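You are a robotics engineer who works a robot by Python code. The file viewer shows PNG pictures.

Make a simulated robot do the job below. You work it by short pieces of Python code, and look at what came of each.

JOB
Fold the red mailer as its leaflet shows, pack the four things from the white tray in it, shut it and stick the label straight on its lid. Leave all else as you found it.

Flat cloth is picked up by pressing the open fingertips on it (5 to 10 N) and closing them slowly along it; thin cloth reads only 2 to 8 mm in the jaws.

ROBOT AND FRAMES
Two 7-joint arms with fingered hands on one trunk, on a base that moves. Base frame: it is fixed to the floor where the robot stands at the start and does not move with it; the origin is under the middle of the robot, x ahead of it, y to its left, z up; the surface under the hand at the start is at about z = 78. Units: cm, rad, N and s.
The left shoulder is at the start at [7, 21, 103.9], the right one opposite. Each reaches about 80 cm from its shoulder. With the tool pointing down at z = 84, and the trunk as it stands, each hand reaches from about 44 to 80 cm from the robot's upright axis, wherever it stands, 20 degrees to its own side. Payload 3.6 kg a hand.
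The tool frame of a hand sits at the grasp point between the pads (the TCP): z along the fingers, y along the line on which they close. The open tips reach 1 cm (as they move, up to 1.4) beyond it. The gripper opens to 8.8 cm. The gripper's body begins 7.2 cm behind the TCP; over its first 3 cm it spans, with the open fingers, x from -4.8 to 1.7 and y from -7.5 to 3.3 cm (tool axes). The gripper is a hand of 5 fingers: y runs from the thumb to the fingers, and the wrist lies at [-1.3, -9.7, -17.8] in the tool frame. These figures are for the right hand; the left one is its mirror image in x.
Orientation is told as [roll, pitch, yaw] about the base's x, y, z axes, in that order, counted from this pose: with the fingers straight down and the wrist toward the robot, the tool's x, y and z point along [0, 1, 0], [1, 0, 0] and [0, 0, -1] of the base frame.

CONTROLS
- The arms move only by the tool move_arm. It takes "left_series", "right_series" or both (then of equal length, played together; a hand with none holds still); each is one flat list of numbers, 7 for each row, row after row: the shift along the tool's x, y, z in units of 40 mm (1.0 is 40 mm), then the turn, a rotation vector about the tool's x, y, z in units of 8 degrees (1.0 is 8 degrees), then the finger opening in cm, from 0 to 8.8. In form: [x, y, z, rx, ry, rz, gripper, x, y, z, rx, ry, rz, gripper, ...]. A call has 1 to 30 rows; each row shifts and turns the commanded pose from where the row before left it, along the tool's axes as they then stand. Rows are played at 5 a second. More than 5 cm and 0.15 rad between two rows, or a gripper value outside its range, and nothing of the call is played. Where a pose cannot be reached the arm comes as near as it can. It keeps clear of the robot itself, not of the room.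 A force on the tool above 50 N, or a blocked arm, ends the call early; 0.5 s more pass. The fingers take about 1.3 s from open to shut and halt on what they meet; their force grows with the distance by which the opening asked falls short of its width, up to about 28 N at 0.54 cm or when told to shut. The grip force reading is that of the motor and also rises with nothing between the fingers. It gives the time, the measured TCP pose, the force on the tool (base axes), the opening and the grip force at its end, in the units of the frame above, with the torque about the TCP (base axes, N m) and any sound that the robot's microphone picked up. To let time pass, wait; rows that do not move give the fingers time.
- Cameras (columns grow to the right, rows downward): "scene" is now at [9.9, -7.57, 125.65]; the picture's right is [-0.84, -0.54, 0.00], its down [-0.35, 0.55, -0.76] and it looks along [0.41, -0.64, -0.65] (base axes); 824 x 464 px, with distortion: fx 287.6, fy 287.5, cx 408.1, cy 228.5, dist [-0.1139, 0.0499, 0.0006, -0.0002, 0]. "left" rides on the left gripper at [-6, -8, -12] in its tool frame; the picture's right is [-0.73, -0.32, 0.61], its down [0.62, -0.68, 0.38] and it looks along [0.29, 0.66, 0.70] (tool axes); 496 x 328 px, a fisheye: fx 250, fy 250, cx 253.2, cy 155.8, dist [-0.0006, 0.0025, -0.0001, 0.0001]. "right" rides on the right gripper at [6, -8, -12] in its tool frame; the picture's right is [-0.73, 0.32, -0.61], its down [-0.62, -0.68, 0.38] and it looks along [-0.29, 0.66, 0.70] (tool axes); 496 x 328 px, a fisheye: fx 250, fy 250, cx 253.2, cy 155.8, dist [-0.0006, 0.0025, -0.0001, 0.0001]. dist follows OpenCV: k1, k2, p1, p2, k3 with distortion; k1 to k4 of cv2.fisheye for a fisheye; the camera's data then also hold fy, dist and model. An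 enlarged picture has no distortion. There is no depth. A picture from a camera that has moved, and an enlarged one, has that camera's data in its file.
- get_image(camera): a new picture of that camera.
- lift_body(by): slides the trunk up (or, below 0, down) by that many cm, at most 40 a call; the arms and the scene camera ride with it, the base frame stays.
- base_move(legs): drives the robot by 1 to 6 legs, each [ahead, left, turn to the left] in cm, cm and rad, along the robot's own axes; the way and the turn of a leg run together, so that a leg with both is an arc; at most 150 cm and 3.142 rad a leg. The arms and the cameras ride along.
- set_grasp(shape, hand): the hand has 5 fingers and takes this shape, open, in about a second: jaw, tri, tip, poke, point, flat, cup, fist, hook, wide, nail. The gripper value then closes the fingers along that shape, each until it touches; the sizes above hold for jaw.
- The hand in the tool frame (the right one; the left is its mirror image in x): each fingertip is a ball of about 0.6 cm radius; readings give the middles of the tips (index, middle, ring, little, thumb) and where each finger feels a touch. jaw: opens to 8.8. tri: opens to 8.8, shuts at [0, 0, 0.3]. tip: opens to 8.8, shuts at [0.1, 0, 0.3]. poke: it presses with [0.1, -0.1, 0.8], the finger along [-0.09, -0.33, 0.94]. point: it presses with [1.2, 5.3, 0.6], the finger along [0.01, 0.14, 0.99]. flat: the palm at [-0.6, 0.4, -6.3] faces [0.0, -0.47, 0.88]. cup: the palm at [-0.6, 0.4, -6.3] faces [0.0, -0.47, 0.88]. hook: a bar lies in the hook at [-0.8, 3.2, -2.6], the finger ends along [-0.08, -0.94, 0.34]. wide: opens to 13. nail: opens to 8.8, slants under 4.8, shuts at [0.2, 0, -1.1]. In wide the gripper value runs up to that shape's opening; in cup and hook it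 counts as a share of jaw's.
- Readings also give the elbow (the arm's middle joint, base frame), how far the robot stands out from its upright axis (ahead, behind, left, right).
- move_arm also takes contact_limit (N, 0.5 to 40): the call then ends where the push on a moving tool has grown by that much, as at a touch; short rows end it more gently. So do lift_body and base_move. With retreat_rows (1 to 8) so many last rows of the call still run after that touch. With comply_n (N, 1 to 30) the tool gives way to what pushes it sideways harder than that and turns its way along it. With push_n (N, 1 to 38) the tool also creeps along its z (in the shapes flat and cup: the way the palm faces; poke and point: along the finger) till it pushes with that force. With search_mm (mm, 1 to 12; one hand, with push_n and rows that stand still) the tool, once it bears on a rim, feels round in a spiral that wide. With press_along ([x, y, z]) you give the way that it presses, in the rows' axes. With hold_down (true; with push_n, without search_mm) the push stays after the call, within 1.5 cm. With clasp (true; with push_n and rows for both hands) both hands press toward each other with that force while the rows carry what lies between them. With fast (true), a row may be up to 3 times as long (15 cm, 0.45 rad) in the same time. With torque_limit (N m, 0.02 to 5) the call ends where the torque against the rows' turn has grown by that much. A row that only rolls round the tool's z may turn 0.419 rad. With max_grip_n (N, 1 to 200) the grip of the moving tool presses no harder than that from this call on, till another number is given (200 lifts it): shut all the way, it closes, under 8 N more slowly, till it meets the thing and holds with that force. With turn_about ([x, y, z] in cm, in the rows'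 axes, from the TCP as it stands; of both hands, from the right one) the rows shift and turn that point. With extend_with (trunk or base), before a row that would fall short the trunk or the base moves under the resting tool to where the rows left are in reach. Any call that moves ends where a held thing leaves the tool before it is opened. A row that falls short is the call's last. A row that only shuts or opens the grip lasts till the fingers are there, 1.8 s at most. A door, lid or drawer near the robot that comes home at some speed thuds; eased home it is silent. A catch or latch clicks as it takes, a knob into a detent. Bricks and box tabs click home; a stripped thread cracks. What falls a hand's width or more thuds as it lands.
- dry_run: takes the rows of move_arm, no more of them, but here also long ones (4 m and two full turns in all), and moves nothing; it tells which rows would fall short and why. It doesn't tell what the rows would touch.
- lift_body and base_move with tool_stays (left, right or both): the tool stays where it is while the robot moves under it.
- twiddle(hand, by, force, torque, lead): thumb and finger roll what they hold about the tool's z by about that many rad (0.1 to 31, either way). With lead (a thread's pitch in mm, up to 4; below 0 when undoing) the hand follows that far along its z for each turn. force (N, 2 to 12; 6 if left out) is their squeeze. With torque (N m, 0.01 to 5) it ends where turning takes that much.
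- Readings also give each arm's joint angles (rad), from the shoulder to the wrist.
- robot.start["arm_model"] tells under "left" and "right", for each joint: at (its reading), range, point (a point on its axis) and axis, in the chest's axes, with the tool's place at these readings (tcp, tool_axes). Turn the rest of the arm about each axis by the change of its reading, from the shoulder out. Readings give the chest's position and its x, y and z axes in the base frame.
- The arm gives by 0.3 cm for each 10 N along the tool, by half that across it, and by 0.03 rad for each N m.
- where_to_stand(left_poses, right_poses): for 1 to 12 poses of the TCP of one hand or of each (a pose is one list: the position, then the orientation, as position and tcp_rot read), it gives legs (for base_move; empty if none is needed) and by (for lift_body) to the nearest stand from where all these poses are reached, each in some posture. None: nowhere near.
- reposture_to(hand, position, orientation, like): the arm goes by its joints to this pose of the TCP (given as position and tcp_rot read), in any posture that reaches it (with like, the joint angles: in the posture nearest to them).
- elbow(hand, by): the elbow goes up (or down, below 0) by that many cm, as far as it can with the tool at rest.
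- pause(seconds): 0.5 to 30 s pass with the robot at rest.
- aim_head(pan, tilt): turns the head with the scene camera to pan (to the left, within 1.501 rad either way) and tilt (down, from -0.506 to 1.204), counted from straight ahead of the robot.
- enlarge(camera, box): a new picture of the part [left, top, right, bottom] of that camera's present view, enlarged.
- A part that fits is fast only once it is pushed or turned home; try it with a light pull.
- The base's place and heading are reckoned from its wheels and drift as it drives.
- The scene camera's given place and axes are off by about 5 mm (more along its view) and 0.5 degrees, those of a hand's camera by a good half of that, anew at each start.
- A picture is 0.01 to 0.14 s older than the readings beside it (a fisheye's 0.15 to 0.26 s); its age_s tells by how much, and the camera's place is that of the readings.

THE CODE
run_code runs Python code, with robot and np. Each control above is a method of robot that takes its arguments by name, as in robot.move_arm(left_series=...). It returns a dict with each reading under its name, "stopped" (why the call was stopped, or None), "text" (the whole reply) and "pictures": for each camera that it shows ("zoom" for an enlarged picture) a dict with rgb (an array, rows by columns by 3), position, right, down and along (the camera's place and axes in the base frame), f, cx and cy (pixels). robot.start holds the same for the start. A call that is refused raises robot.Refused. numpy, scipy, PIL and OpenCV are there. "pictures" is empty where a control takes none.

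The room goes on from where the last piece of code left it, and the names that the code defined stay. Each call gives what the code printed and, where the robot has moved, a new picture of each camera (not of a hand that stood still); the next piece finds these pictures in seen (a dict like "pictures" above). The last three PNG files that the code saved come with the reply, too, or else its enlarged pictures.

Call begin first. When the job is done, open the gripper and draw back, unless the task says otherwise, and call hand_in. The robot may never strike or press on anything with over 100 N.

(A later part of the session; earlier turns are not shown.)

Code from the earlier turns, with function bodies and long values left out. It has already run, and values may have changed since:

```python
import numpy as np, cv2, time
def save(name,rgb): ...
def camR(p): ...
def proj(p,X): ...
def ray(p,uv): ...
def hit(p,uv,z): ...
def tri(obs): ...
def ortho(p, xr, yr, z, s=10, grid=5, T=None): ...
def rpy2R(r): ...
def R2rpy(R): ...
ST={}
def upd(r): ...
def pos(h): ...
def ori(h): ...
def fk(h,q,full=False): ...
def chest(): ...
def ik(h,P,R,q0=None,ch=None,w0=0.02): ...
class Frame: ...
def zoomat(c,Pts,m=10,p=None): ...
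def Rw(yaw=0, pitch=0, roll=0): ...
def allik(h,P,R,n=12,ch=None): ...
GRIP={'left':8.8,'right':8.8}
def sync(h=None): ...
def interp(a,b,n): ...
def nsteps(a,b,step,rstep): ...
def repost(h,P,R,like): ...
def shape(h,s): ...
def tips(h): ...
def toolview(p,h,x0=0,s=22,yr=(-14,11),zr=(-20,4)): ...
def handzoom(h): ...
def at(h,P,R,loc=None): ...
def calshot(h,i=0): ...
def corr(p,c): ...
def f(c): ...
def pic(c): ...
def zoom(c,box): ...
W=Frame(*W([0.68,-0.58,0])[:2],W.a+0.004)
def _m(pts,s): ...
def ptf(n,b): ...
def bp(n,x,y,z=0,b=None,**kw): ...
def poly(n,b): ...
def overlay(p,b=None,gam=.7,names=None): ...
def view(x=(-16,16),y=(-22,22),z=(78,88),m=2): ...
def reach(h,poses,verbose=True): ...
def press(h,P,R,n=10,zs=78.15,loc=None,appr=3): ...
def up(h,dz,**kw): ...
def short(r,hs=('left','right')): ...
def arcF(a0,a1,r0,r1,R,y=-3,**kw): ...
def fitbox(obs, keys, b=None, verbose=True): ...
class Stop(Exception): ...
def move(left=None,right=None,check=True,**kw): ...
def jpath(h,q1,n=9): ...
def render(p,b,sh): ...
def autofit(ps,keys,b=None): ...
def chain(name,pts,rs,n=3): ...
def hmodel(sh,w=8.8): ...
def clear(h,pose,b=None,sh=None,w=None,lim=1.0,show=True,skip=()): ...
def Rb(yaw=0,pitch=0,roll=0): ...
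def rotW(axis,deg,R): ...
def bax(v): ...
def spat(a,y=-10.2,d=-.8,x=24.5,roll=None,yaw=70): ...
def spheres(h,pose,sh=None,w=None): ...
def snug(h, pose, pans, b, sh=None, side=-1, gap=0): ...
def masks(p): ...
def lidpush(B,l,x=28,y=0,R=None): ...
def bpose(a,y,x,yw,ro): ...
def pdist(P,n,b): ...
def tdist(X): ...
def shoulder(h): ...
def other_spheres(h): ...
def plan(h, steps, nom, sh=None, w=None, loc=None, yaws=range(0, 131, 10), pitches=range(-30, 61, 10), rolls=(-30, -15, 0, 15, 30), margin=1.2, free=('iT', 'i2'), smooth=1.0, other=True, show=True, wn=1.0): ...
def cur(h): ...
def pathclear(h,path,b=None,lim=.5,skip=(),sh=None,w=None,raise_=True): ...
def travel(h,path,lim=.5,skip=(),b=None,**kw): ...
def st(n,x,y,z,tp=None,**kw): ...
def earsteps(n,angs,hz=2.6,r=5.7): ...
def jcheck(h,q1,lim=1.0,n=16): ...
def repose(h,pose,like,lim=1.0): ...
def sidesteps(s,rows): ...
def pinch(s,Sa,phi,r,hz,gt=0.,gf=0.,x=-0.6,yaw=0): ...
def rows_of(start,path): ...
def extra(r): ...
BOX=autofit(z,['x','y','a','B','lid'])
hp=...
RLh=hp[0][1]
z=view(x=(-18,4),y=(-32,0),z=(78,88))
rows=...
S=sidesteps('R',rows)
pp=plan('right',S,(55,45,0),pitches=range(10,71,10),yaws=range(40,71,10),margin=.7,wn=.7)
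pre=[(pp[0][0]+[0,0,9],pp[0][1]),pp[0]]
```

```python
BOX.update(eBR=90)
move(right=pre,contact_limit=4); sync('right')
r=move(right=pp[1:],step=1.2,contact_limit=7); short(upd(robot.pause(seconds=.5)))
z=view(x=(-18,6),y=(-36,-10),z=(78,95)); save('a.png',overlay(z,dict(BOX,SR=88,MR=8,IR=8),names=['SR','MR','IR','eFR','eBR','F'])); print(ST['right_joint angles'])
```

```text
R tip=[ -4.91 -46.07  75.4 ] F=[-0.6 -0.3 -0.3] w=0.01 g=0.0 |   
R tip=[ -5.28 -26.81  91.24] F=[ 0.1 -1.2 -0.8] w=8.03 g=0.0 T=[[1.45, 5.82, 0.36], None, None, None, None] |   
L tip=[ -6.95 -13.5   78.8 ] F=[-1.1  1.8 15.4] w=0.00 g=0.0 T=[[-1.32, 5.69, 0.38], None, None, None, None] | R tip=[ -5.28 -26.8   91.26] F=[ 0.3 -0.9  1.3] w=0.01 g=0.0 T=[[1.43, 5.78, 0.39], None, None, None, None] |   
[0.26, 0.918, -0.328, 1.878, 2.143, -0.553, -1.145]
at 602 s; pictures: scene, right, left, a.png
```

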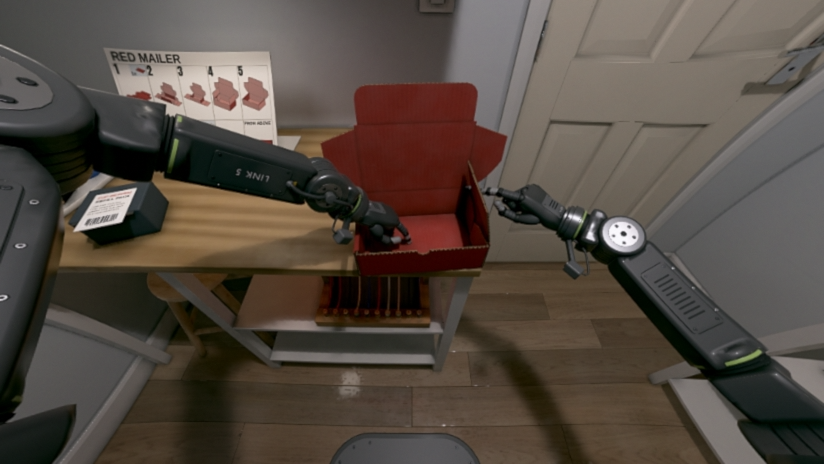

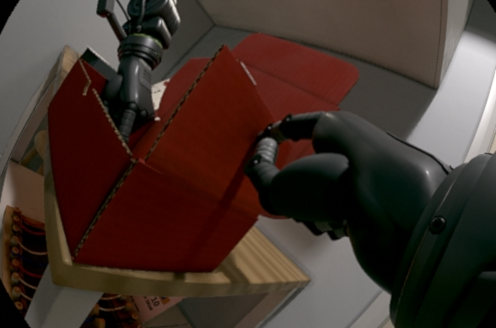

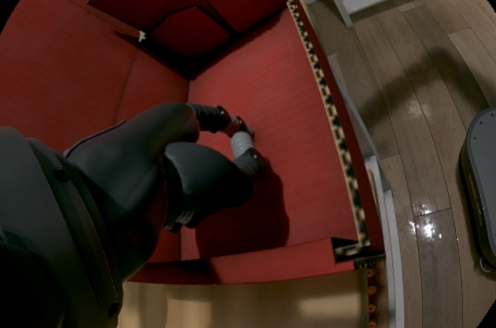

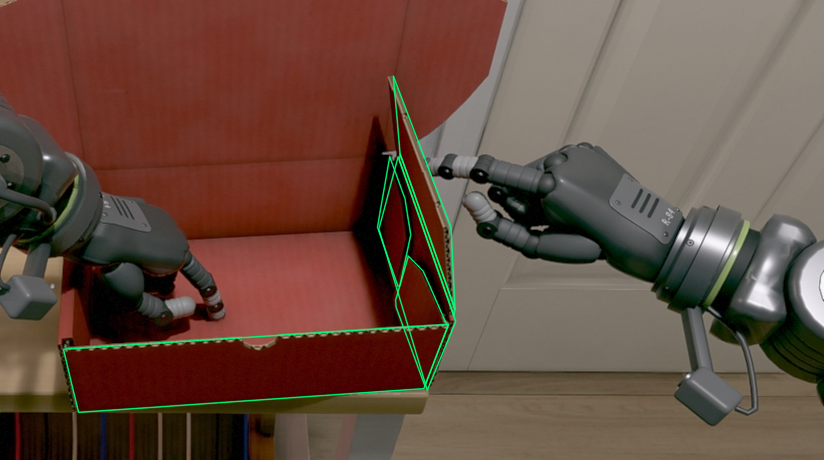

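```python
rows=[(90,16,0,25.3,-.8),(90,35,0,25.5,-.8),(90,55,0,25.6,-.8),(90,75,0,25.6,-.8),(90,98,0,25.6,-.8)]
S=sidesteps('R',rows); p2=plan('right',S,(55,45,0),pitches=range(10,51,10),yaws=range(50,71,10),rolls=(0,),margin=.8,wn=.7)
move(right=p2,step=1.2,contact_limit=7); short(upd(robot.pause(seconds=.5)))
nm=['SR','MR','IR','eFR','eBR','F']
za=view(x=(-18,6),y=(-36,-10),z=(78,95))
move(right=p2[-2::-1]+[pp[-2],(pp[-2][0]+bax([0,-6,1]),pp[-2][1])],step=2)
z=view(x=(-18,6),y=(-36,-10),z=(78,95)); b=dict(BOX,SR=68,MR=29,IR=29)
save('a.png',np.vstack([overlay(za,dict(BOX,SR=90,MR=49,IR=49),names=nm),overlay(z,b,names=nm)])); print(ST['right_joint angles'])
```

```text
[((50, 30, 0), 1.8, 'i1'), ((50, 30, 0), 2.1, 'i1'), ((50, 30, 0), 1.7, 't2'), ((50, 20, 0), 1.4, 't2'), ((50, 10, 0), 1.0, 't2')]
R tip=[ -5.81 -21.32  86.05] F=[0.5 0.4 1.7] w=0.01 g=0.0 T=[[1.21, 5.13, 0.42], None, None, None, None] |   
L tip=[ -7.   -13.52  78.79] F=[-0.7  1.3 14.8] w=0.00 g=0.0 T=[[-1.34, 5.8, 0.37], None, None, None, None] | R tip=[ -5.76 -21.4   86.01] F=[1.5 0.6 1.7] w=0.01 g=0.0 T=[[1.13, 5.1, 0.47], None, None, None, None] |   
R tip=[ -4.6  -35.34  91.8 ] F=[-0.2 -0.1  1.1] w=0.01 g=0.1 |   
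[0.215, 0.993, -0.176, 1.703, 2.367, -0.768, -1.321]
at 610 s; pictures: scene, right, a.png
```

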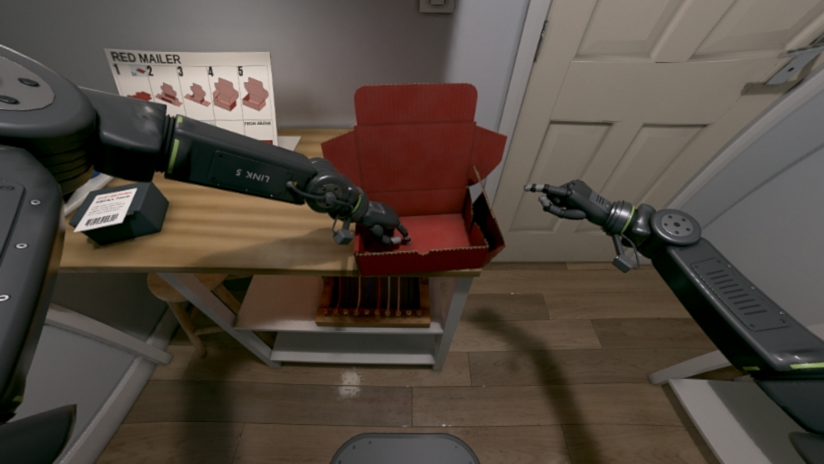

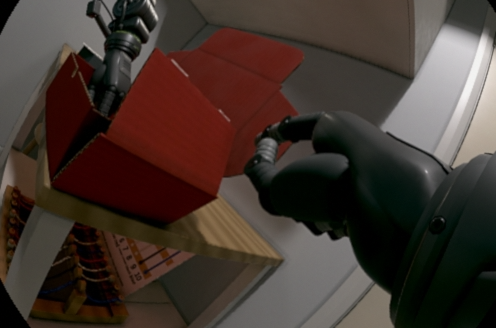

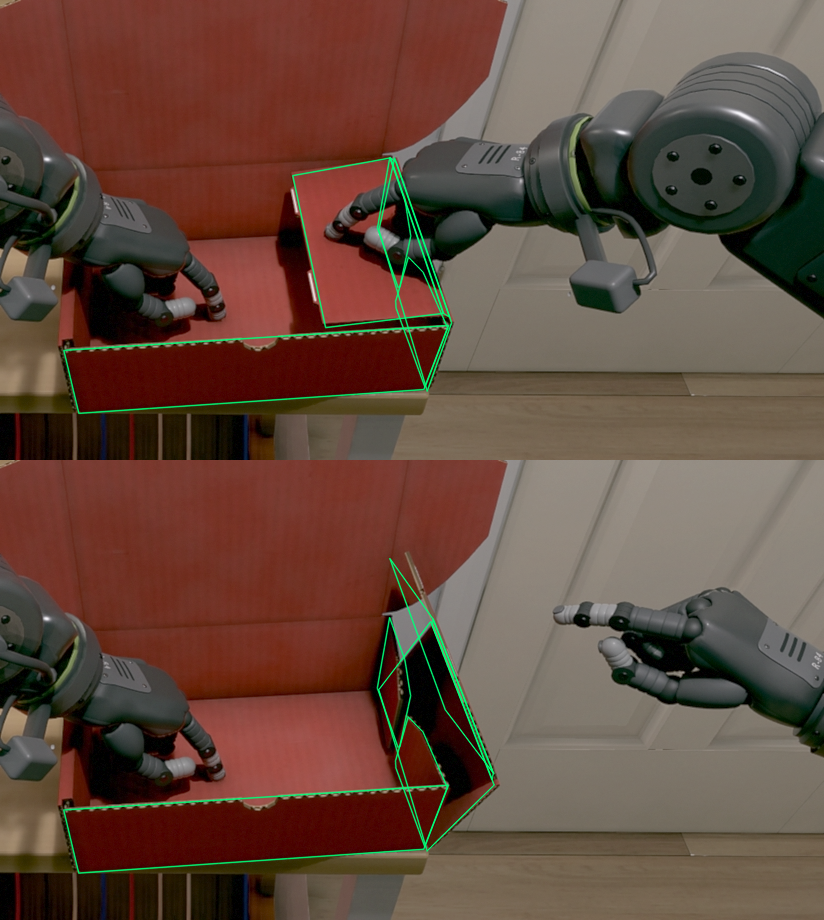

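```python
BOX.update(SR=66,MR=25,IR=25,eBR=95)
TR=[(66,52,5.0,5.6,1.5,1.3),(68,56,5.1,5.4,1.3,0),(80,60,5.3,5,.8,0),(90,66,5.4,4.8,.2,0),(90,90,5.5,4.6,0,0),(90,110,5.5,4.4,0,0),(90,130,5.5,4.0,0,0),(90,148,5.5,3.2,0,0),(90,162,5.6,2.3,0,0)]
PR=[pinch('R',*t,yaw=4)[0] for t in TR]
shape('right','jaw'); GRIP['right']=8.8
for t,p in zip(TR,PR): print(t[:2],p[2],reach('right',[p[:2]],False))
pre=[(PR[0][0]+bax([0,-3,1]),PR[0][1],8.8),PR[0]]
print(pathclear('right',pre,raise_=False)); r=move(right=pre+PR[1:],dry=True)
```

```text
(66, 52) 7.87 [(2.4, [0.6, 0.68, -0.59, 1.16, 2.84, -1.39, -1.71])]
(68, 56) 7.69 [(0.74, [0.76, 0.75, -0.81, 1.13, 2.84, -1.39, -1.74])]
(80, 60) 7.79 [(0.0, [0.75, 0.71, -0.69, 1.23, 2.56, -1.35, -1.57])]
(90, 66) 7.51 [(0.0, [0.74, 0.68, -0.62, 1.34, 2.3, -1.3, -1.39])]
(90, 90) 6.83 [(0.0, [0.84, 0.71, -0.73, 1.43, 2.11, -1.26, -1.24])]
(90, 110) 6.02 [(0.0, [0.9, 0.7, -0.78, 1.48, 1.9, -1.3, -1.09])]
(90, 130) 5.0 [(0.0, [0.95, 0.67, -0.82, 1.51, 1.72, -1.37, -0.98])]
(90, 148) 3.82 [(0.0, [0.99, 0.68, -0.9, 1.51, 1.69, -1.37, -0.96])]
(90, 162) 2.73 [(0.0, [0.97, 0.69, -0.89, 1.49, 1.7, -1.35, -1.0])]
{}
right hand would fall short: row 6, 7 (row 6: joint 5, 6 at its end (1 is at the shoulder); short by 0.6 cm and 0.087 rad; another posture of the arm reaches the last pose; with extend_with the robot looks for a place from which the rows are in reach)
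right fingertips at the last pose, as now bent (base frame): [[31.0, -80.9, 80.7], [32.5, -81.0, 80.6], [33.9, -81.2, 80.9], [35.1, -81.9, 82.3], [30.2, -90.8, 79.9]]
at 613 s; pictures: scene, right, left
```

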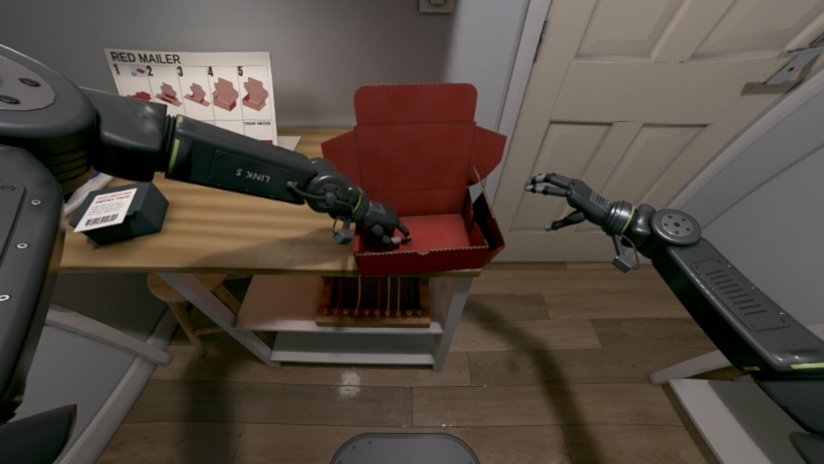

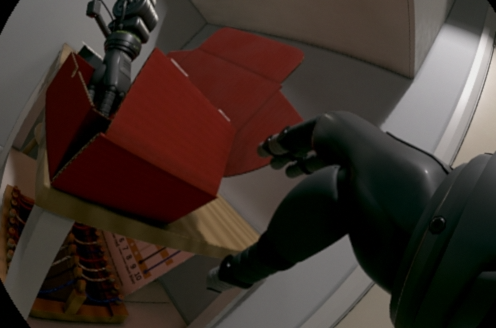

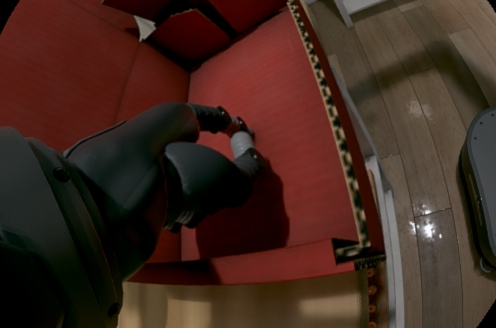

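```python
r=upd(robot.base_move(legs=[[1,-3,0.16]],tool_stays='both')); short(r); sync(); print(W.inv(chest()[0]),ST['left_joint angles'],ST['right_joint angles'])
upd(robot.aim_head(pan=-0.12,tilt=0.85))
z=view(x=(-16,12),y=(-40,6),z=(78,108)); BOX=autofit(z,['x','y','a']); save('a.png',overlay(z))
PR=[pinch('R',*t,yaw=yw)[0] for t,yw in zip(TR,[12,10,8,6,4,3,3,2,0])]
pre=[(PR[0][0]+bax([0,-3,1]),PR[0][1],8.8),PR[0]]
print(pathclear('right',pre,raise_=False)); r=move(right=pre+PR[1:],dry=True)
```

```text
L tip=[ -7.07 -13.52  78.54] F=[-0.8  0.2 14.3] w=0.01 g=0.0 T=[[-1.28, 5.64, 0.46], None, None, None, None] | R tip=[ -4.41 -36.06  91.55] F=[-0.   0.1  0.3] w=8.11 g=0.0 |   
[-57.45605188 -15.87009316 105.8       ] [1.868, 0.365, -2.244, 1.684, -1.119, 0.417, 2.845] [-0.326, 1.058, 0.272, 1.904, 2.475, -0.641, -1.391]
fit {'x': -6.36, 'y': -15.26, 'a': 5.04} 4918
{}
every row is in reach
right fingertips at the last pose, as now bent (base frame): [[30.6, -80.9, 80.8], [32.1, -80.9, 80.7], [33.5, -81.0, 81.0], [34.8, -81.5, 82.5], [30.6, -90.8, 80.0]]
at 620 s; pictures: scene, a.png
```

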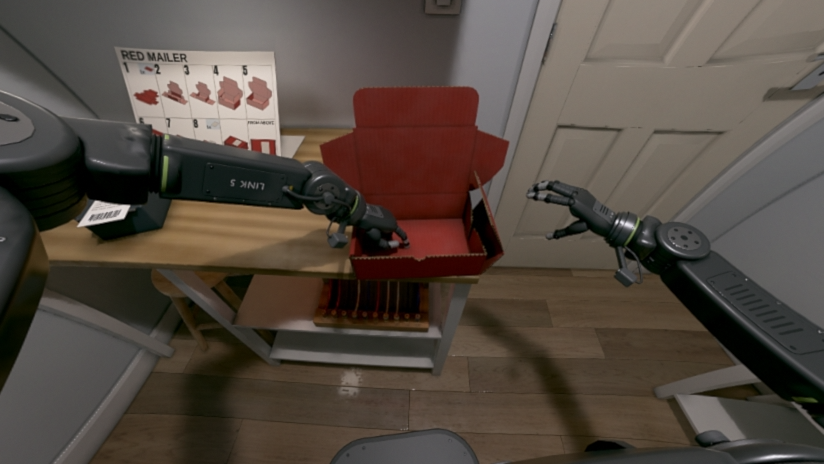

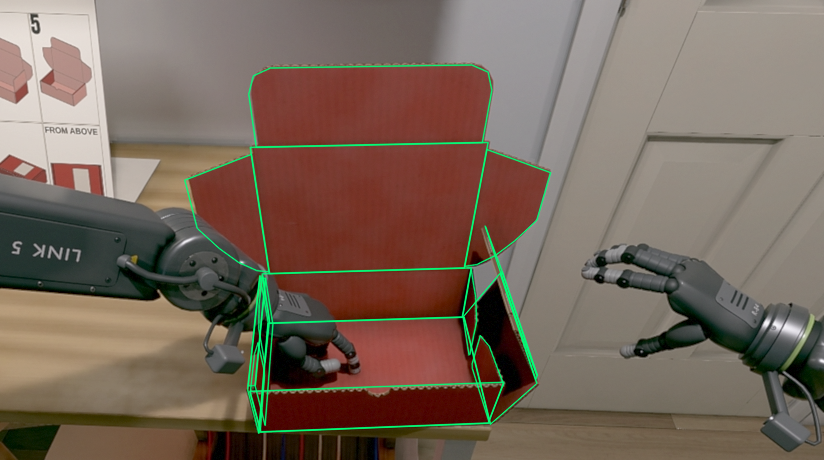

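```python
move(right=pre,contact_limit=4); sync('right')
r=move(right=PR[1:5],step=1,contact_limit=10)
if not r['stopped']: r=move(right=PR[5:8],step=.6,rstep=.07,contact_limit=14)
if not r['stopped']: r=move(right=PR[8:],step=.4,rstep=.05,hold=2,contact_limit=14)
z=view(x=(-18,6),y=(-36,-10),z=(78,92)); save('a.png',overlay(z,dict(BOX,SR=90,MR=81,IR=81),names=nm)); print(ST['right_joint angles'])
```

```text
R tip=[ -5.68 -29.31  90.63] F=[ 0.3  0.9 -0.3] w=7.98 g=0.1 |   
R tip=[ -6.83 -21.88  86.53] F=[ 1.2 -2.6  2.7] w=6.47 g=2.5 T=[[0.47, 3.25, 0.75], None, None, None, [-0.02, -3.04, 0.65]] |   
R tip=[ -6.86 -23.62  81.6 ] F=[ 1.2 -3.   3.9] w=3.43 g=4.4 T=[[0.37, 1.78, 0.46], [-0.87, 1.79, 0.5], None, None, [0.01, -1.57, 0.2]] |   
R tip=[ -7.   -24.45  80.75] F=[-0.1  1.   3.6] w=2.69 g=1.9 T=[[0.53, 1.44, 0.39], [-0.93, 1.42, 0.36], [-2.27, 1.28, 0.12], None, [0.05, -1.1, 0.17]] |   
[0.929, 0.942, -0.939, 1.702, 1.806, -1.229, -0.944]
at 633 s; pictures: scene, right, left, a.png
```

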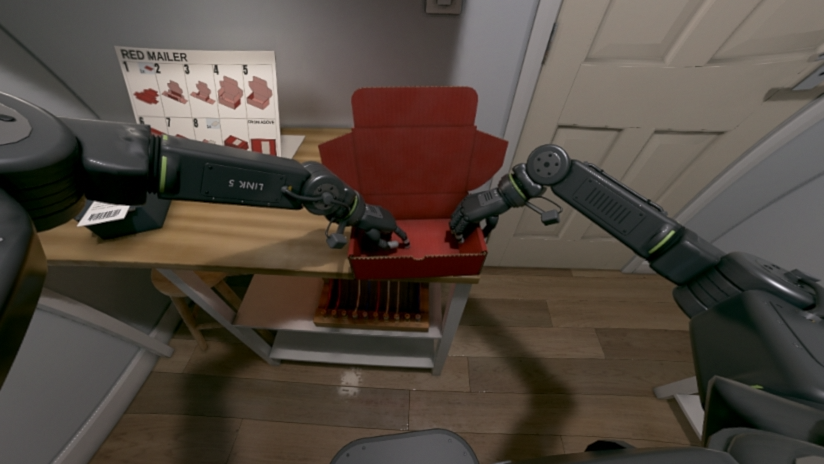

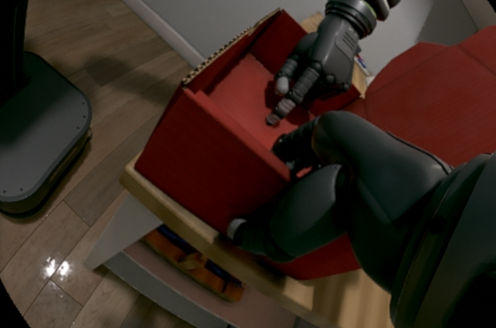

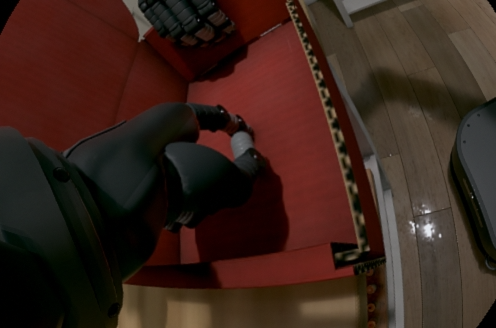

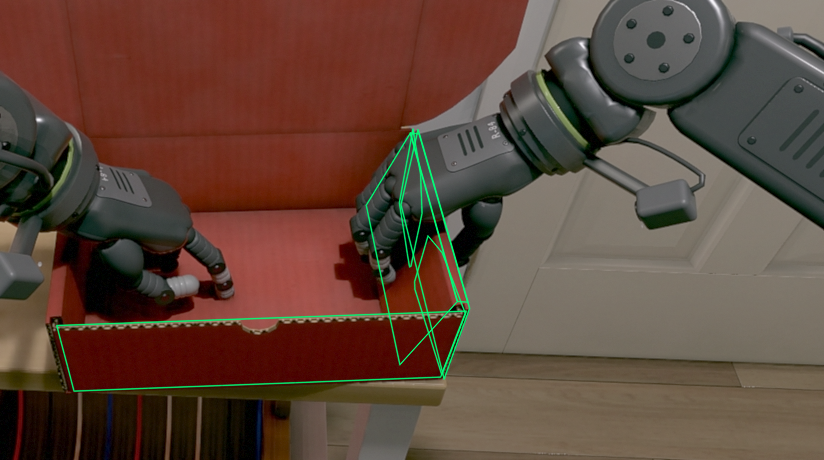

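```python
p2,b=pinch('R',90,169,5.8,1.9,yaw=0)
r=move(right=[(p2[0],p2[1],None)],step=.3,contact_limit=10)
r=move(right=[(None,None,0)],hold=5); extra(r)
P0,R0_=cur('right')
for ang,dy,dz in[(4,.15,.1),(8,.3,.2),(11,.4,.25)]:
    if ST['right_width']<1.2: break
    r=move(right=[(P0+bax([0,-dy,dz]),rotW(bax([1,0,0]),ang,R0_),0)],step=.2,rstep=.03,hold=2,contact_limit=20); extra(r)
r=move(right=[(P0+bax([0,-.35,0]),rotW(bax([1,0,0]),1,R0_),0)],step=.2,rstep=.03,hold=3,contact_limit=20); extra(r)
if ST['right_width']<1.2:
    r=move(right=[(cur('right')[0]+bax([0,.3,.1]),None,3.0)],hold=4); extra(r)
zl=zoom('left',[175,0,305,100]); save('a.png',(255*(zl['rgb']/255.)**.6).astype(np.uint8))
```

```text
R tip=[ -6.87 -24.48  80.71] F=[-2.2  5.1  6. ] w=2.61 g=1.3 T=[[0.51, 1.6, 0.41], [-0.93, 1.63, 0.45], [-2.36, 1.49, 0.07], [-3.63, 1.21, -0.95], [-0.02, -1.07, 0.3]] |   
R tip=[ -6.59 -25.42  80.31] F=[ 0.1 -6.1  1.6] w=1.74 g=27.7 T=[[0.27, 0.97, 0.31], [-0.94, 1.0, 0.24], [-2.3, 1.04, -0.04], [-3.64, 0.86, -1.03], [0.05, -0.87, 0.14]] |   
[]
R tip=[ -6.62 -25.87  80.38] F=[-0.3 -5.   0.7] w=1.57 g=27.7 T=[[0.42, 0.91, 0.13], [-0.91, 0.89, 0.19], [-2.26, 0.87, -0.02], [-3.54, 0.92, -0.98], [-0.04, -0.67, 0.06]] |   
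[]
R tip=[ -6.63 -26.13  80.26] F=[-0.1 -6.1 -0.4] w=1.45 g=28.5 T=[[0.3, 0.67, 0.08], [-0.93, 0.6, 0.04], [-2.28, 0.7, -0.05], [-4.15, 1.55, -5.16], [-0.04, -0.48, 0.13]] |   
[]
R tip=[ -6.88 -26.25  80.4 ] F=[ 0.9 -2.4  0.1] w=0.93 g=28.1 T=[[0.63, 0.31, 0.12], [-0.87, 0.4, 0.07], [-2.31, 0.44, -0.2], [-4.19, 1.59, -5.14], [0.01, -0.57, 0.24]] |   
[]
R tip=[ -6.73 -26.31  80.26] F=[ 0.8 -3.6  0.3] w=0.96 g=27.8 T=[[0.49, 0.48, 0.13], [-0.89, 0.49, 0.12], [-2.28, 0.55, -0.05], [-3.61, 0.56, -1.08], [-0.01, -0.39, 0.08]] |   
[]
R tip=[ -6.8  -24.75  80.33] F=[ 0.5 -0.   0.1] w=3.11 g=0.0 |   
[]
at 644 s; pictures: scene, right, a.png
```

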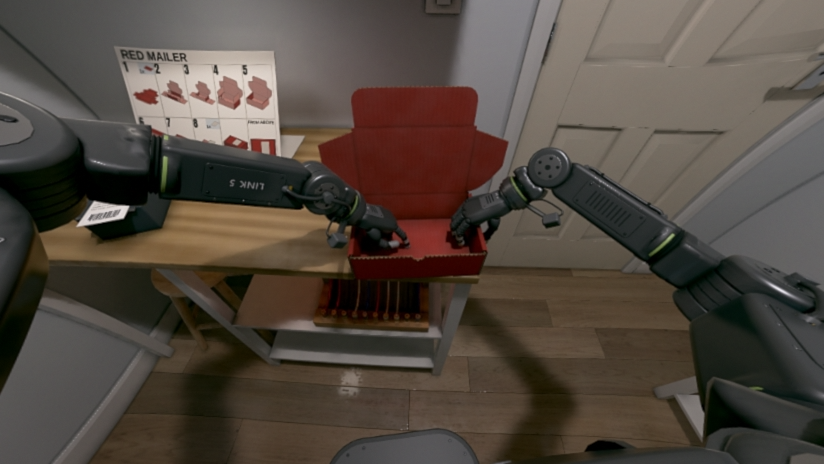

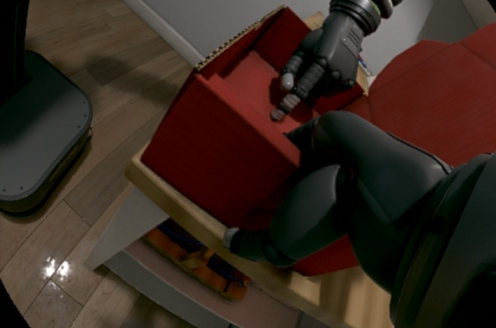

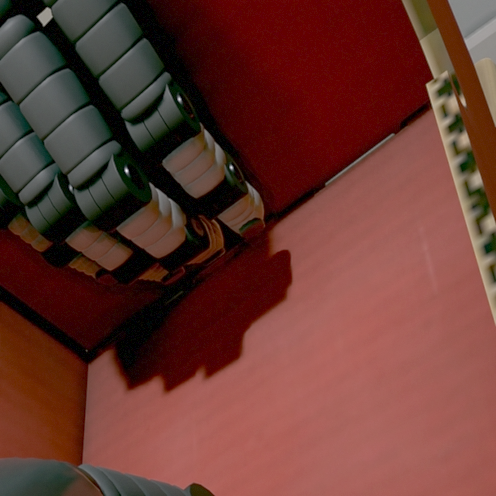

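```python
Pc=P0+bax([0,-.35,.3])
r=move(right=[(Pc,R0_,3.0)],quiet=True); extra(r)
r=move(right=[(None,None,0)],hold=4,max_grip_n=14); extra(r)
r=move(right=[(Pc+[0,0,-.15],rotW(bax([1,0,0]),-5,R0_),0)],step=.2,rstep=.03,hold=2,contact_limit=15); extra(r)
r=move(right=[(None,None,3.0)],hold=4,max_grip_n=200); extra(r)
zl=zoom('left',[175,0,305,100]); save('a.png',(255*(zl['rgb']/255.)**.6).astype(np.uint8))
```

```text
[]
R tip=[ -6.71 -26.27  80.36] F=[-0.5  0.9  1.1] w=0.45 g=14.1 T=[[0.4, 0.31, 0.28], [-0.92, 0.36, 0.19], [-2.29, 0.33, -0.05], [-3.52, 0.44, -0.98], [-0.04, -0.68, 0.33]] |   
[]
R tip=[ -6.78 -26.32  80.23] F=[-0.7  3.3  2.5] w=0.48 g=14.1 T=[[0.53, 0.31, 0.23], [-0.97, 0.29, 0.25], [-2.29, 0.31, 0.02], [-3.57, 0.29, -1.03], [0.01, -0.58, 0.17]] |   
[]
R tip=[ -6.82 -24.81  80.28] F=[ 0.2 -0.4 -1.6] w=2.93 g=0.0 |   
[]
at 652 s; pictures: scene, right, left, a.png
```

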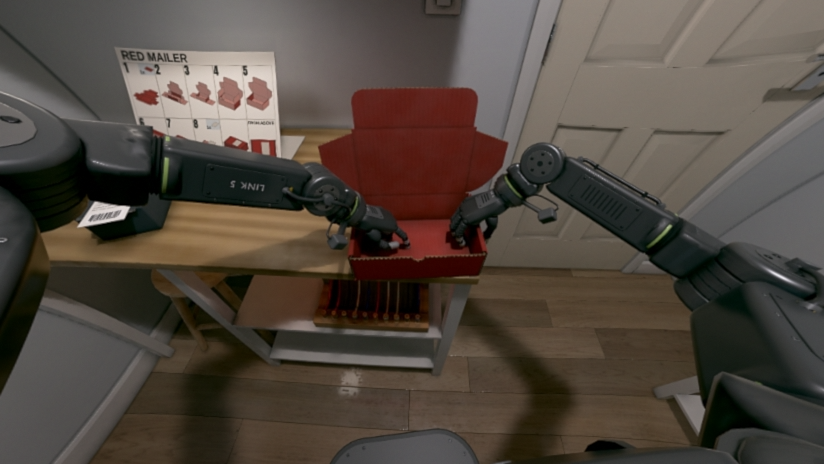

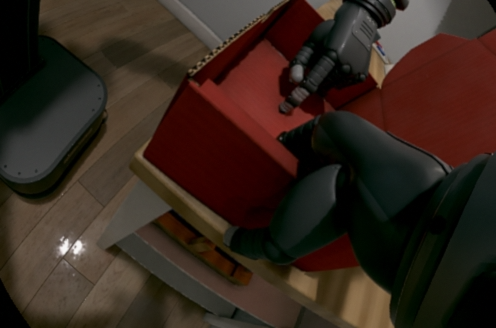

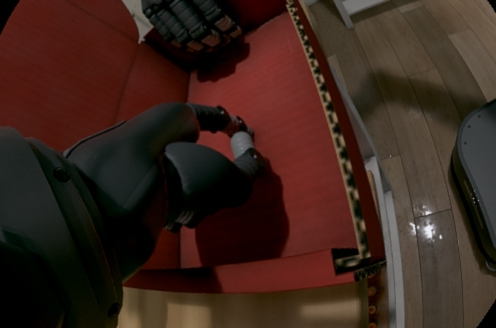

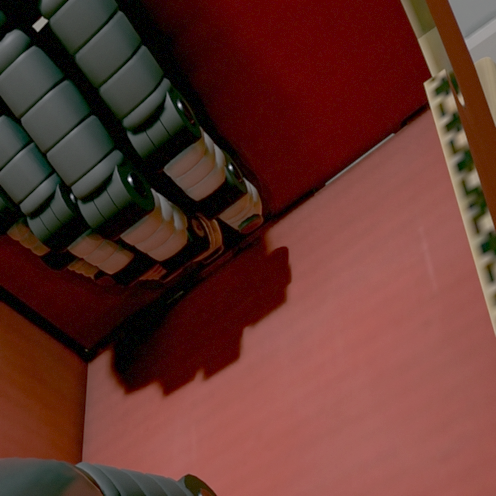

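```python
HEARD=[]
class Rob:
    def __init__(s,r): s._r=r
    def __getattr__(s,n):
        f=getattr(s._r,n)
        if not callable(f): return f
        def g(*a,**k):
            o=f(*a,**k)
            for l in o.get('text','').split('\n'):
                if l.startswith('heard'): print('  >>',n,l); HEARD.append((o.get('clock'),l))
            return o
        return g
if not isinstance(robot,Rob): robot=Rob(robot)
BOX.update(SR=90,MR=90,IR=90,eFR=90,eBR=90)
move(right=[(None,None,4.5)],hold=2,quiet=True); up('right',9,contact_limit=5)
move(right=[(cur('right')[0]+bax([0,-3,2]),Rb(75,15))])
zl=[zoom('left',b_) for b_ in([235,10,295,55],[185,50,235,90])]
save('a.png',np.hstack([(255*(z['rgb']/255.)**.45).astype(np.uint8) for z in zl]))
```

```text
R tip=[ -6.91 -24.26  89.31] F=[-0.2 -0.1  0.2] w=4.41 g=0.1 |   
R tip=[ -5.7  -27.22  91.79] F=[-0.3 -0.5 -0.3] w=4.41 g=0.1 |
at 659 s; pictures: scene, right, a.png
```

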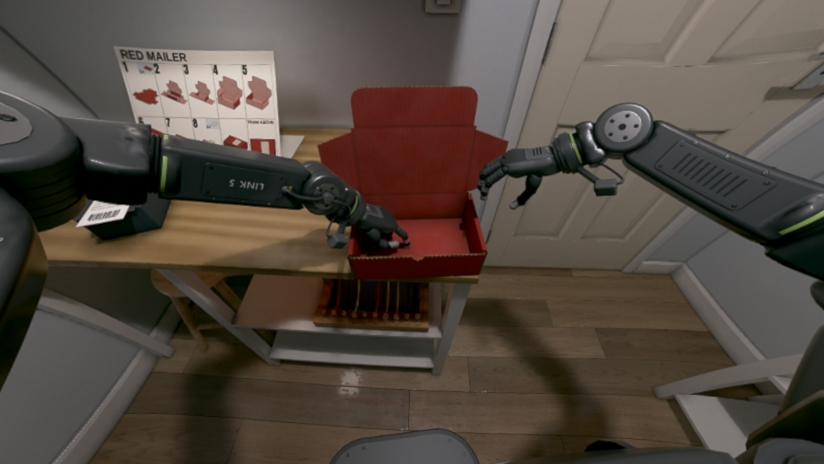

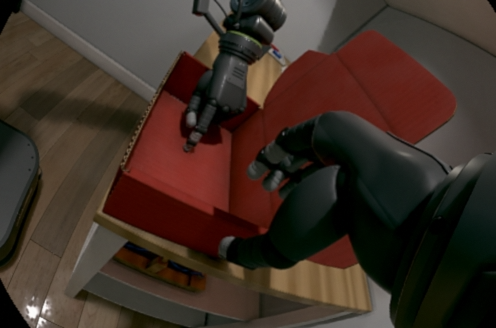

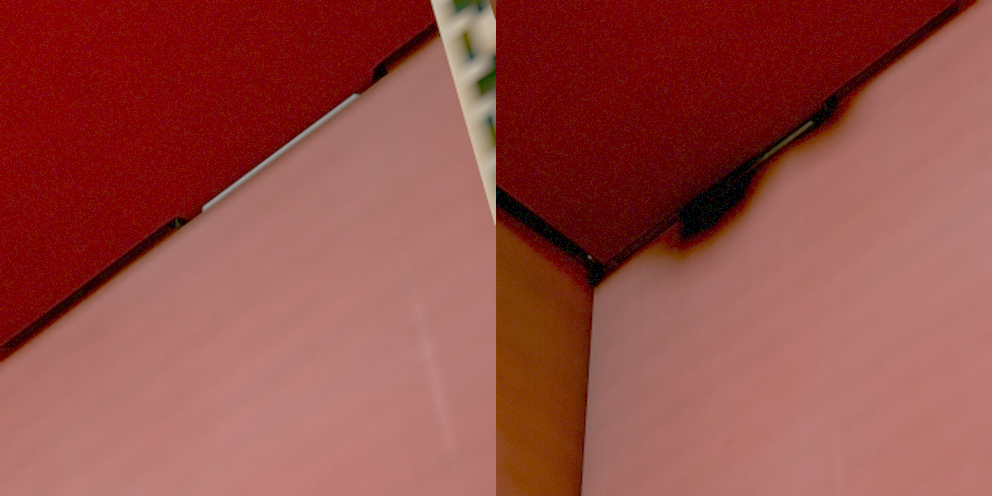

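```python
move(right=[(cur('right')[0]+bax([-3,-3,5]),Rb(55,30))],quiet=True); shape('right','point'); GRIP['right']=8.8; sync('right')
BOX.update(B=86,lid=2)
S=[st('lid',27.5,-6,3),st('lid',27.5,-6,.8)]+[st('lid',27.5,-6,.8,B=84,lid=l) for l in(-10,-22,-33,-43)]
pp=plan('right',S,(45,30,0))
travel('right',[(pp[0][0]+bax([-1,-4,0]),pp[0][1]),pp[0]]); sync('right')
move(right=pp[1:],step=1.5,contact_limit=6)
z1=view(x=(-16,20),y=(-36,6),z=(78,105))
move(right=pp[-2:0:-1]+[(pp[1][0]+bax([-2,-12,0]),pp[1][1])],step=3)
z=view(x=(-16,20),y=(-36,6),z=(78,105)); b1=autofit(z1,['B','lid'],dict(BOX,B=84,lid=-43)); b=autofit(z,['x','y','a','B','lid'],dict(BOX,B=85,lid=-18))
save('a.png',np.vstack([overlay(z1,b1),overlay(z,b)]))
```

```text
[((30, 30, 0), 3.3, 'l1'), ((30, 30, 0), 1.1, 'l1'), ((30, 30, 0), 1.5, 'l1'), ((30, 30, 0), 1.8, 'l1'), ((30, 30, 0), 2.1, 'r1'), ((30, 30, 0), 2.0, 'r1')]
R tip=[ -0.18 -20.79  97.86] F=[ 0.8 -0.2  0.4] w=0.01 g=0.1 |   
R tip=[ 11.58 -19.3   94.18] F=[-1.3  0.8  0.9] w=0.01 g=0.1 T=[[0.83, 5.75, 0.38], None, None, None, None] |   
R tip=[  1.36 -32.27  97.83] F=[ 0.1 -1.3  0.9] w=0.01 g=0.1 |   
fit {'B': 81.94, 'lid': -43.19} 4995
fit {'x': -6.57, 'y': -15.15, 'a': 4.85, 'B': 80.57, 'lid': -19.63} 4367
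at 672 s; pictures: scene, right, a.png
```

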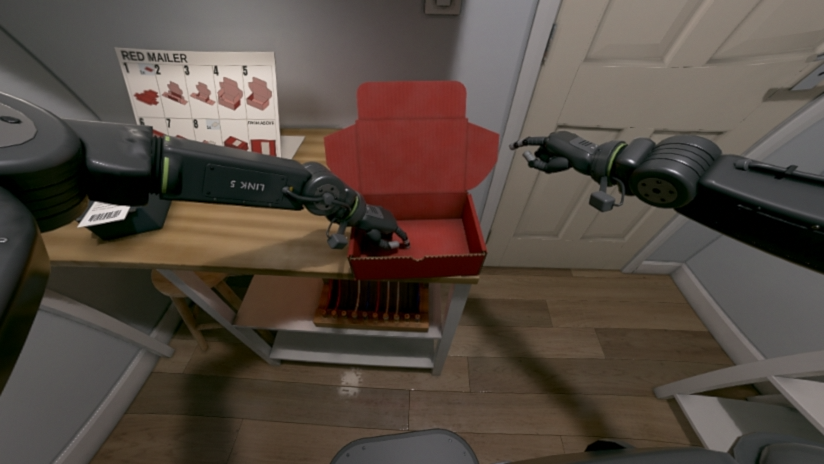

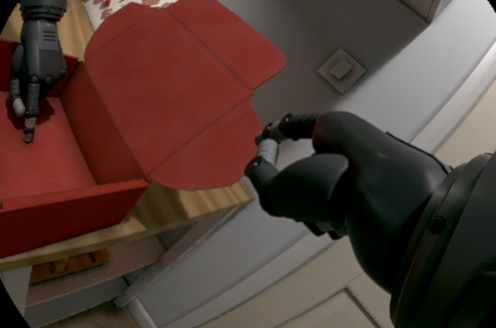

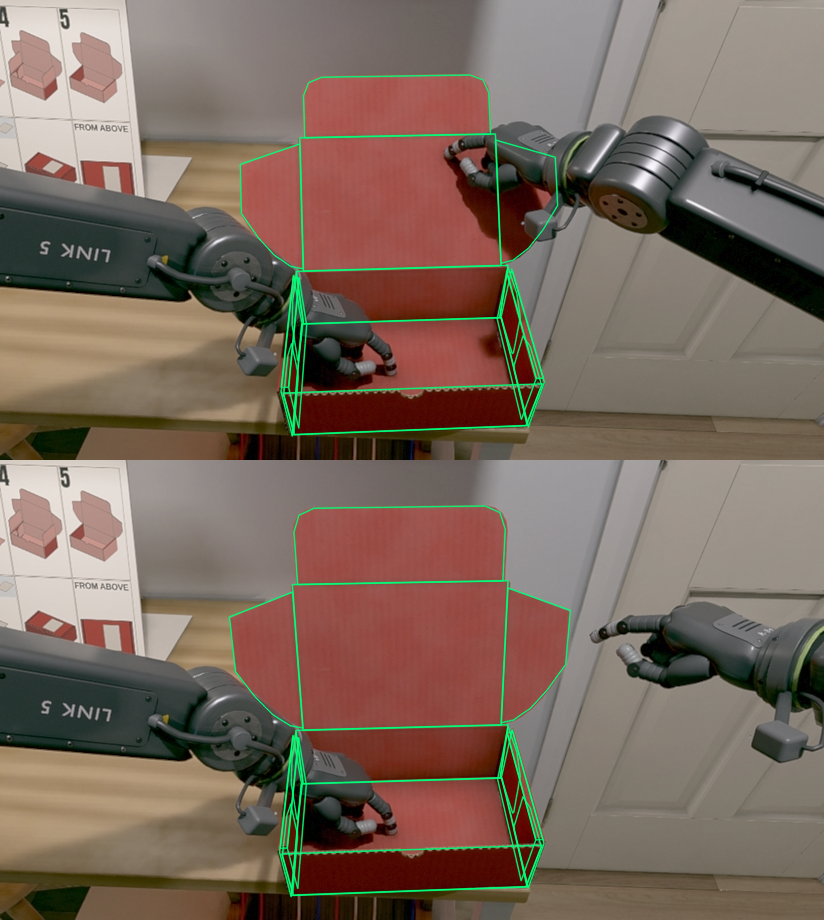

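```python
BOX.update({k:b[k] for k in('x','y','a')}); BOX.update(B=82,lid=-21)
up('left',1.5,quiet=True); sync()
travel('left',[(cur('left')[0]+bax([0,1,10]),None),at('left',bp('base',-3,26,18),Rb(-62,10))],lim=-0.4)
shape('right','jaw'); GRIP['right']=8.8
Rg=Rb(90,0); Pg=bp('base',-0.5,-11.75,4.5)
travel('right',[(Pg+[0,-3,11],Rb(75,10),4.0),(Pg+[0,0,7],Rg,4.0)]); sync('right')
move(right=[(Pg,Rg,4.0)],contact_limit=4)
move(right=[(None,None,0)],hold=4,max_grip_n=12)
NB=dict(BOX,x=-3,y=-8,a=0); P1=bp('base',-0.5,-11.75,4.6,NB)
move(right=[(P1,Rw(90,0),0)],step=.8,rstep=.02,contact_limit=8)
move(right=[(None,None,4.0)],hold=3,max_grip_n=200); up('right',9,contact_limit=4)
move(right=[(cur('right')[0]+[-3,-10,6],Rw(60,5),8.8)])
z=view(x=(-16,20),y=(-30,14),z=(78,105)); BOX=autofit(z,['x','y','a','B','lid'],NB); save('a.png',overlay(z))
```

```text
OFF left 0.82 0.03
L tip=[-11.9   10.38  96.24] F=[-0.5 -1.3  0.1] w=8.06 g=0.0 |   
R tip=[ -7.02 -24.4   89.21] F=[-0.   0.8  0.4] w=3.83 g=0.1 |   
R tip=[ -6.76 -24.16  81.89] F=[-0.8 -0.6 -0.6] w=3.83 g=0.0 |   
R tip=[ -6.81 -26.06  81.8 ] F=[-0.   0.3  0.1] w=0.50 g=11.5 T=[[0.65, 0.25, 0.32], [-0.86, 0.22, 0.23], [-2.22, 0.04, -0.07], [-3.62, -0.01, -0.92], [0.09, -0.67, 0.16]] |   ['heard: click, click']
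R tip=[ -4.16 -19.02  82.14] F=[-0.3  0.7  0.4] w=0.41 g=12.1 T=[[0.61, 0.34, 0.28], [-0.94, 0.16, 0.27], [-2.13, 0.04, -0.01], [-3.56, -0.04, -0.97], [-0.01, -0.76, 0.18]] |   
R tip=[ -4.04 -17.15  81.96] F=[ 0.4 -0.2 -0.6] w=3.95 g=0.1 |   
R tip=[ -3.9  -17.15  90.81] F=[ 0.  -0.3  1.2] w=3.95 g=0.0 |   
R tip=[ -4.34 -25.33  97.59] F=[-0.  -1.  -0.3] w=8.06 g=0.1 |   
fit {'x': -2.04, 'y': -8.16, 'a': -3.74, 'B': 84.57, 'lid': -21.98} 4938
at 698 s; pictures: scene, right, left, a.png
```

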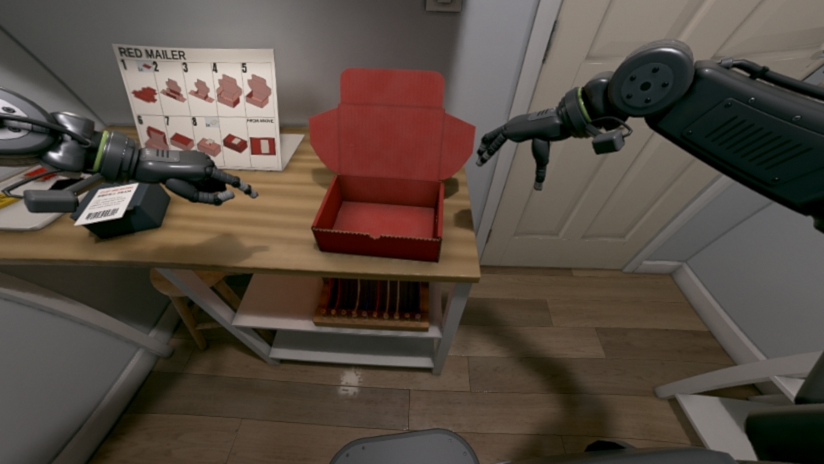

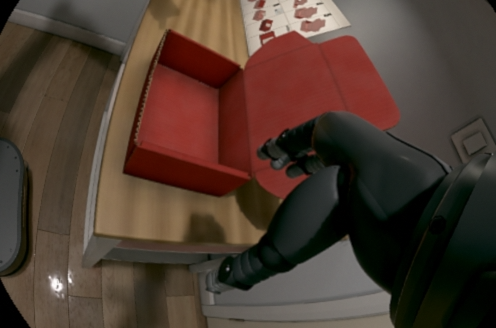

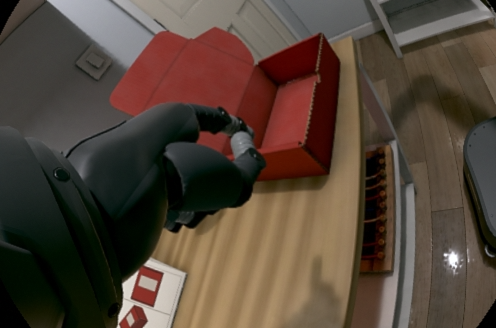

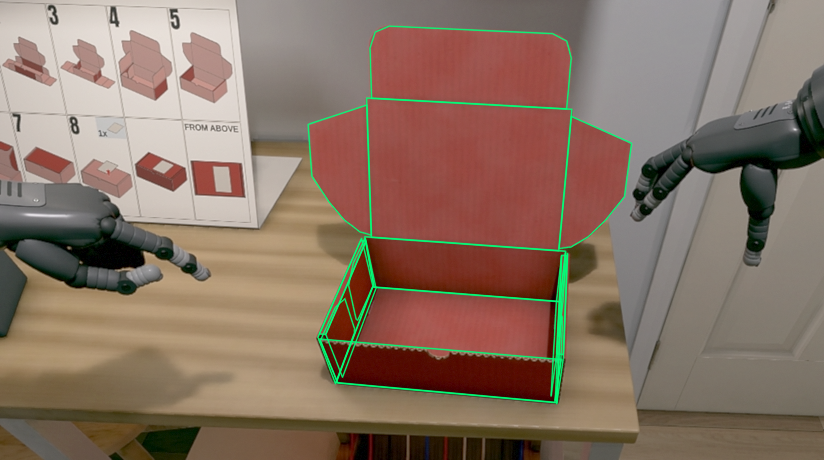

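```python
r=upd(robot.base_move(legs=[[0,8,-0.16]])); sync(); upd(robot.aim_head(pan=0,tilt=0.85)); print(W.inv(chest()[0]),ST['left_joint angles'])
z=view(x=(-16,20),y=(-30,14),z=(78,105)); BOX=autofit(z,['x','y','a'])
shape('left','jaw'); GRIP['left']=8.8
Rg=Rb(-90,0); Pg=bp('base',-0.5,11.75,4.5)
travel('left',[(Pg+[-2,5,11],Rb(-75,10),4.0),(Pg+[0,0,7],Rg,4.0)]); sync('left')
move(left=[(Pg,Rg,4.0)],contact_limit=4)
move(left=[(None,None,0)],hold=4,max_grip_n=12)
move(left=[(None,None,4.0)],hold=3,max_grip_n=200); up('left',9,contact_limit=4)
move(left=[(cur('left')[0]+[-8,6,8],Rw(-65,10),8.8)])
print(ST['left_joint angles'])
zr=zoom('right',[150,10,270,130]); save('a.png',(255*(zr['rgb']/255.)**.5).astype(np.uint8))
```

```text
[-57.7250651   -7.75026362 105.3       ] [2.164, 1.248, -2.091, 1.873, -0.859, 0.904, 2.374]
fit {'x': -1.98, 'y': -8.1, 'a': -3.35} 3070
L tip=[-2.44  1.36 89.03] F=[ 1.2 -0.4  0.8] w=3.96 g=0.0 |   
L tip=[-2.35  1.06 82.1 ] F=[-0.4 -0.8  0.5] w=3.96 g=0.1 |   
L tip=[-2.27  2.99 82.18] F=[-0.5 -0.8  0. ] w=0.49 g=12.0 T=[[-0.53, 0.44, 0.27], [0.84, 0.21, 0.29], [2.33, 0.15, 0.1], [3.63, 0.18, -1.0], [0.08, -0.51, 0.23]] |   
L tip=[-2.33  1.08 82.12] F=[0.3 0.  0.2] w=4.00 g=0.0 |   
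L tip=[-2.19  0.98 90.99] F=[-0.1  0.2 -0.4] w=4.00 g=0.1 |   
L tip=[ -8.54   5.06 100.04] F=[0.4 0.2 0.3] w=8.66 g=0.1 |   
[2.285, 1.1, -2.133, 1.948, -0.873, 0.794, 2.602]
at 722 s; pictures: scene, right, left, a.png
```

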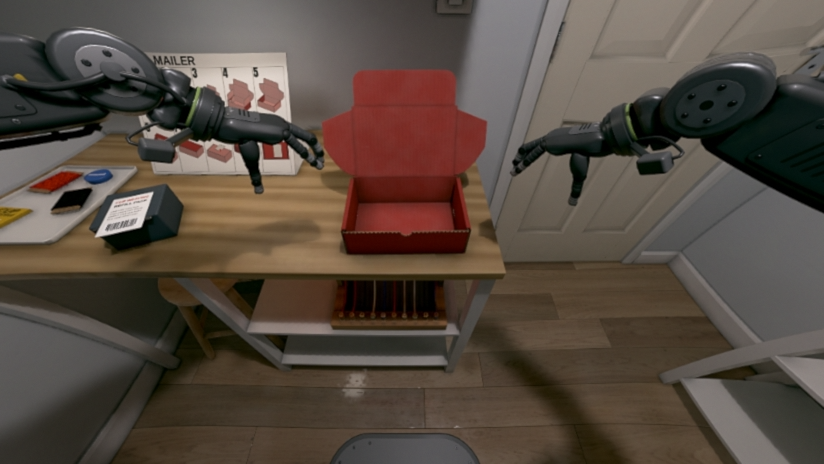

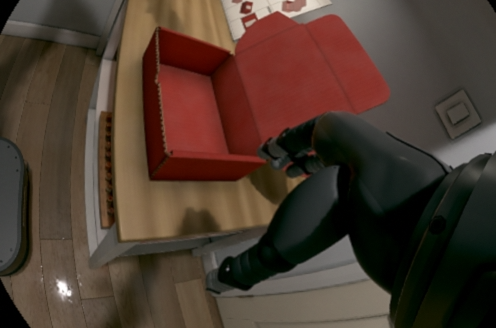

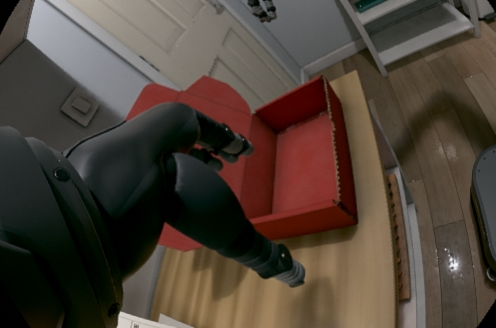

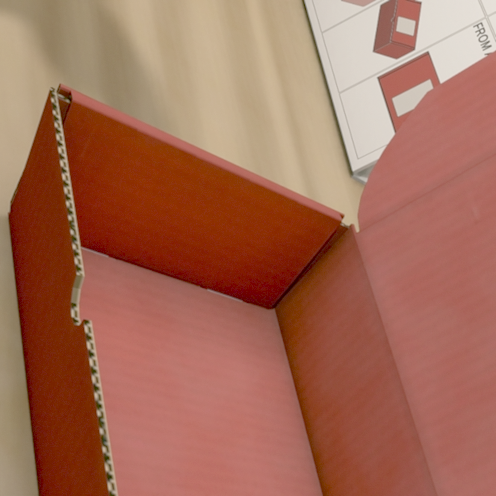

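```python
r=upd(robot.base_move(legs=[[-18,0,0]])); r=upd(robot.lift_body(by=10)); sync()
c,C=chest()
for q in ([-0.3,0.25,0,1.6,0,0,0],[-0.3,0.2,0,1.2,0,0,0],[-0.4,0.2,0,1.9,1.57,-1.0,0],[-0.4,0.2,0,1.9,0,-1.0,1.5],[-0.4,0.2,0,1.9,0,1.0,1.5],[-0.2,.2,-.3,2.3,0,-1,1.5]):
    p,R,pts=fk('left',q,True); print(q,np.round(pts[3]),np.round(pts[5]),np.round(p),np.round(R[:,2],1))
```

```text
[-0.3, 0.25, 0, 1.6, 0, 0, 0] [  1.  29. -29.] [ 28.  29. -40.] [ 47.  29. -48.] [ 0.6  0.1 -0.8]
[-0.3, 0.2, 0, 1.2, 0, 0, 0] [  1.  27. -30.] [ 22.  30. -50.] [ 36.  31. -65.] [ 0.3  0.2 -1. ]
[-0.4, 0.2, 0, 1.9, 1.57, -1.0, 0] [ -2.  27. -29.] [ 27.  26. -34.] [ 34.   7. -37.] [-0.2 -1.  -0.2]
[-0.4, 0.2, 0, 1.9, 0, -1.0, 1.5] [ -2.  27. -29.] [ 27.  26. -34.] [ 37.  25. -51.] [ 0.3 -0.5 -0.8]
[-0.4, 0.2, 0, 1.9, 0, 1.0, 1.5] [ -2.  27. -29.] [ 27.  26. -34.] [ 37.  19. -18.] [ 0.5 -0.7  0.5]
[-0.2, 0.2, -0.3, 2.3, 0, -1, 1.5] [  4.  26. -30.] [ 29.  16. -19.] [ 45.   8. -29.] [ 0.5 -0.7 -0.5]
at 728 s; pictures: scene, right, left
```

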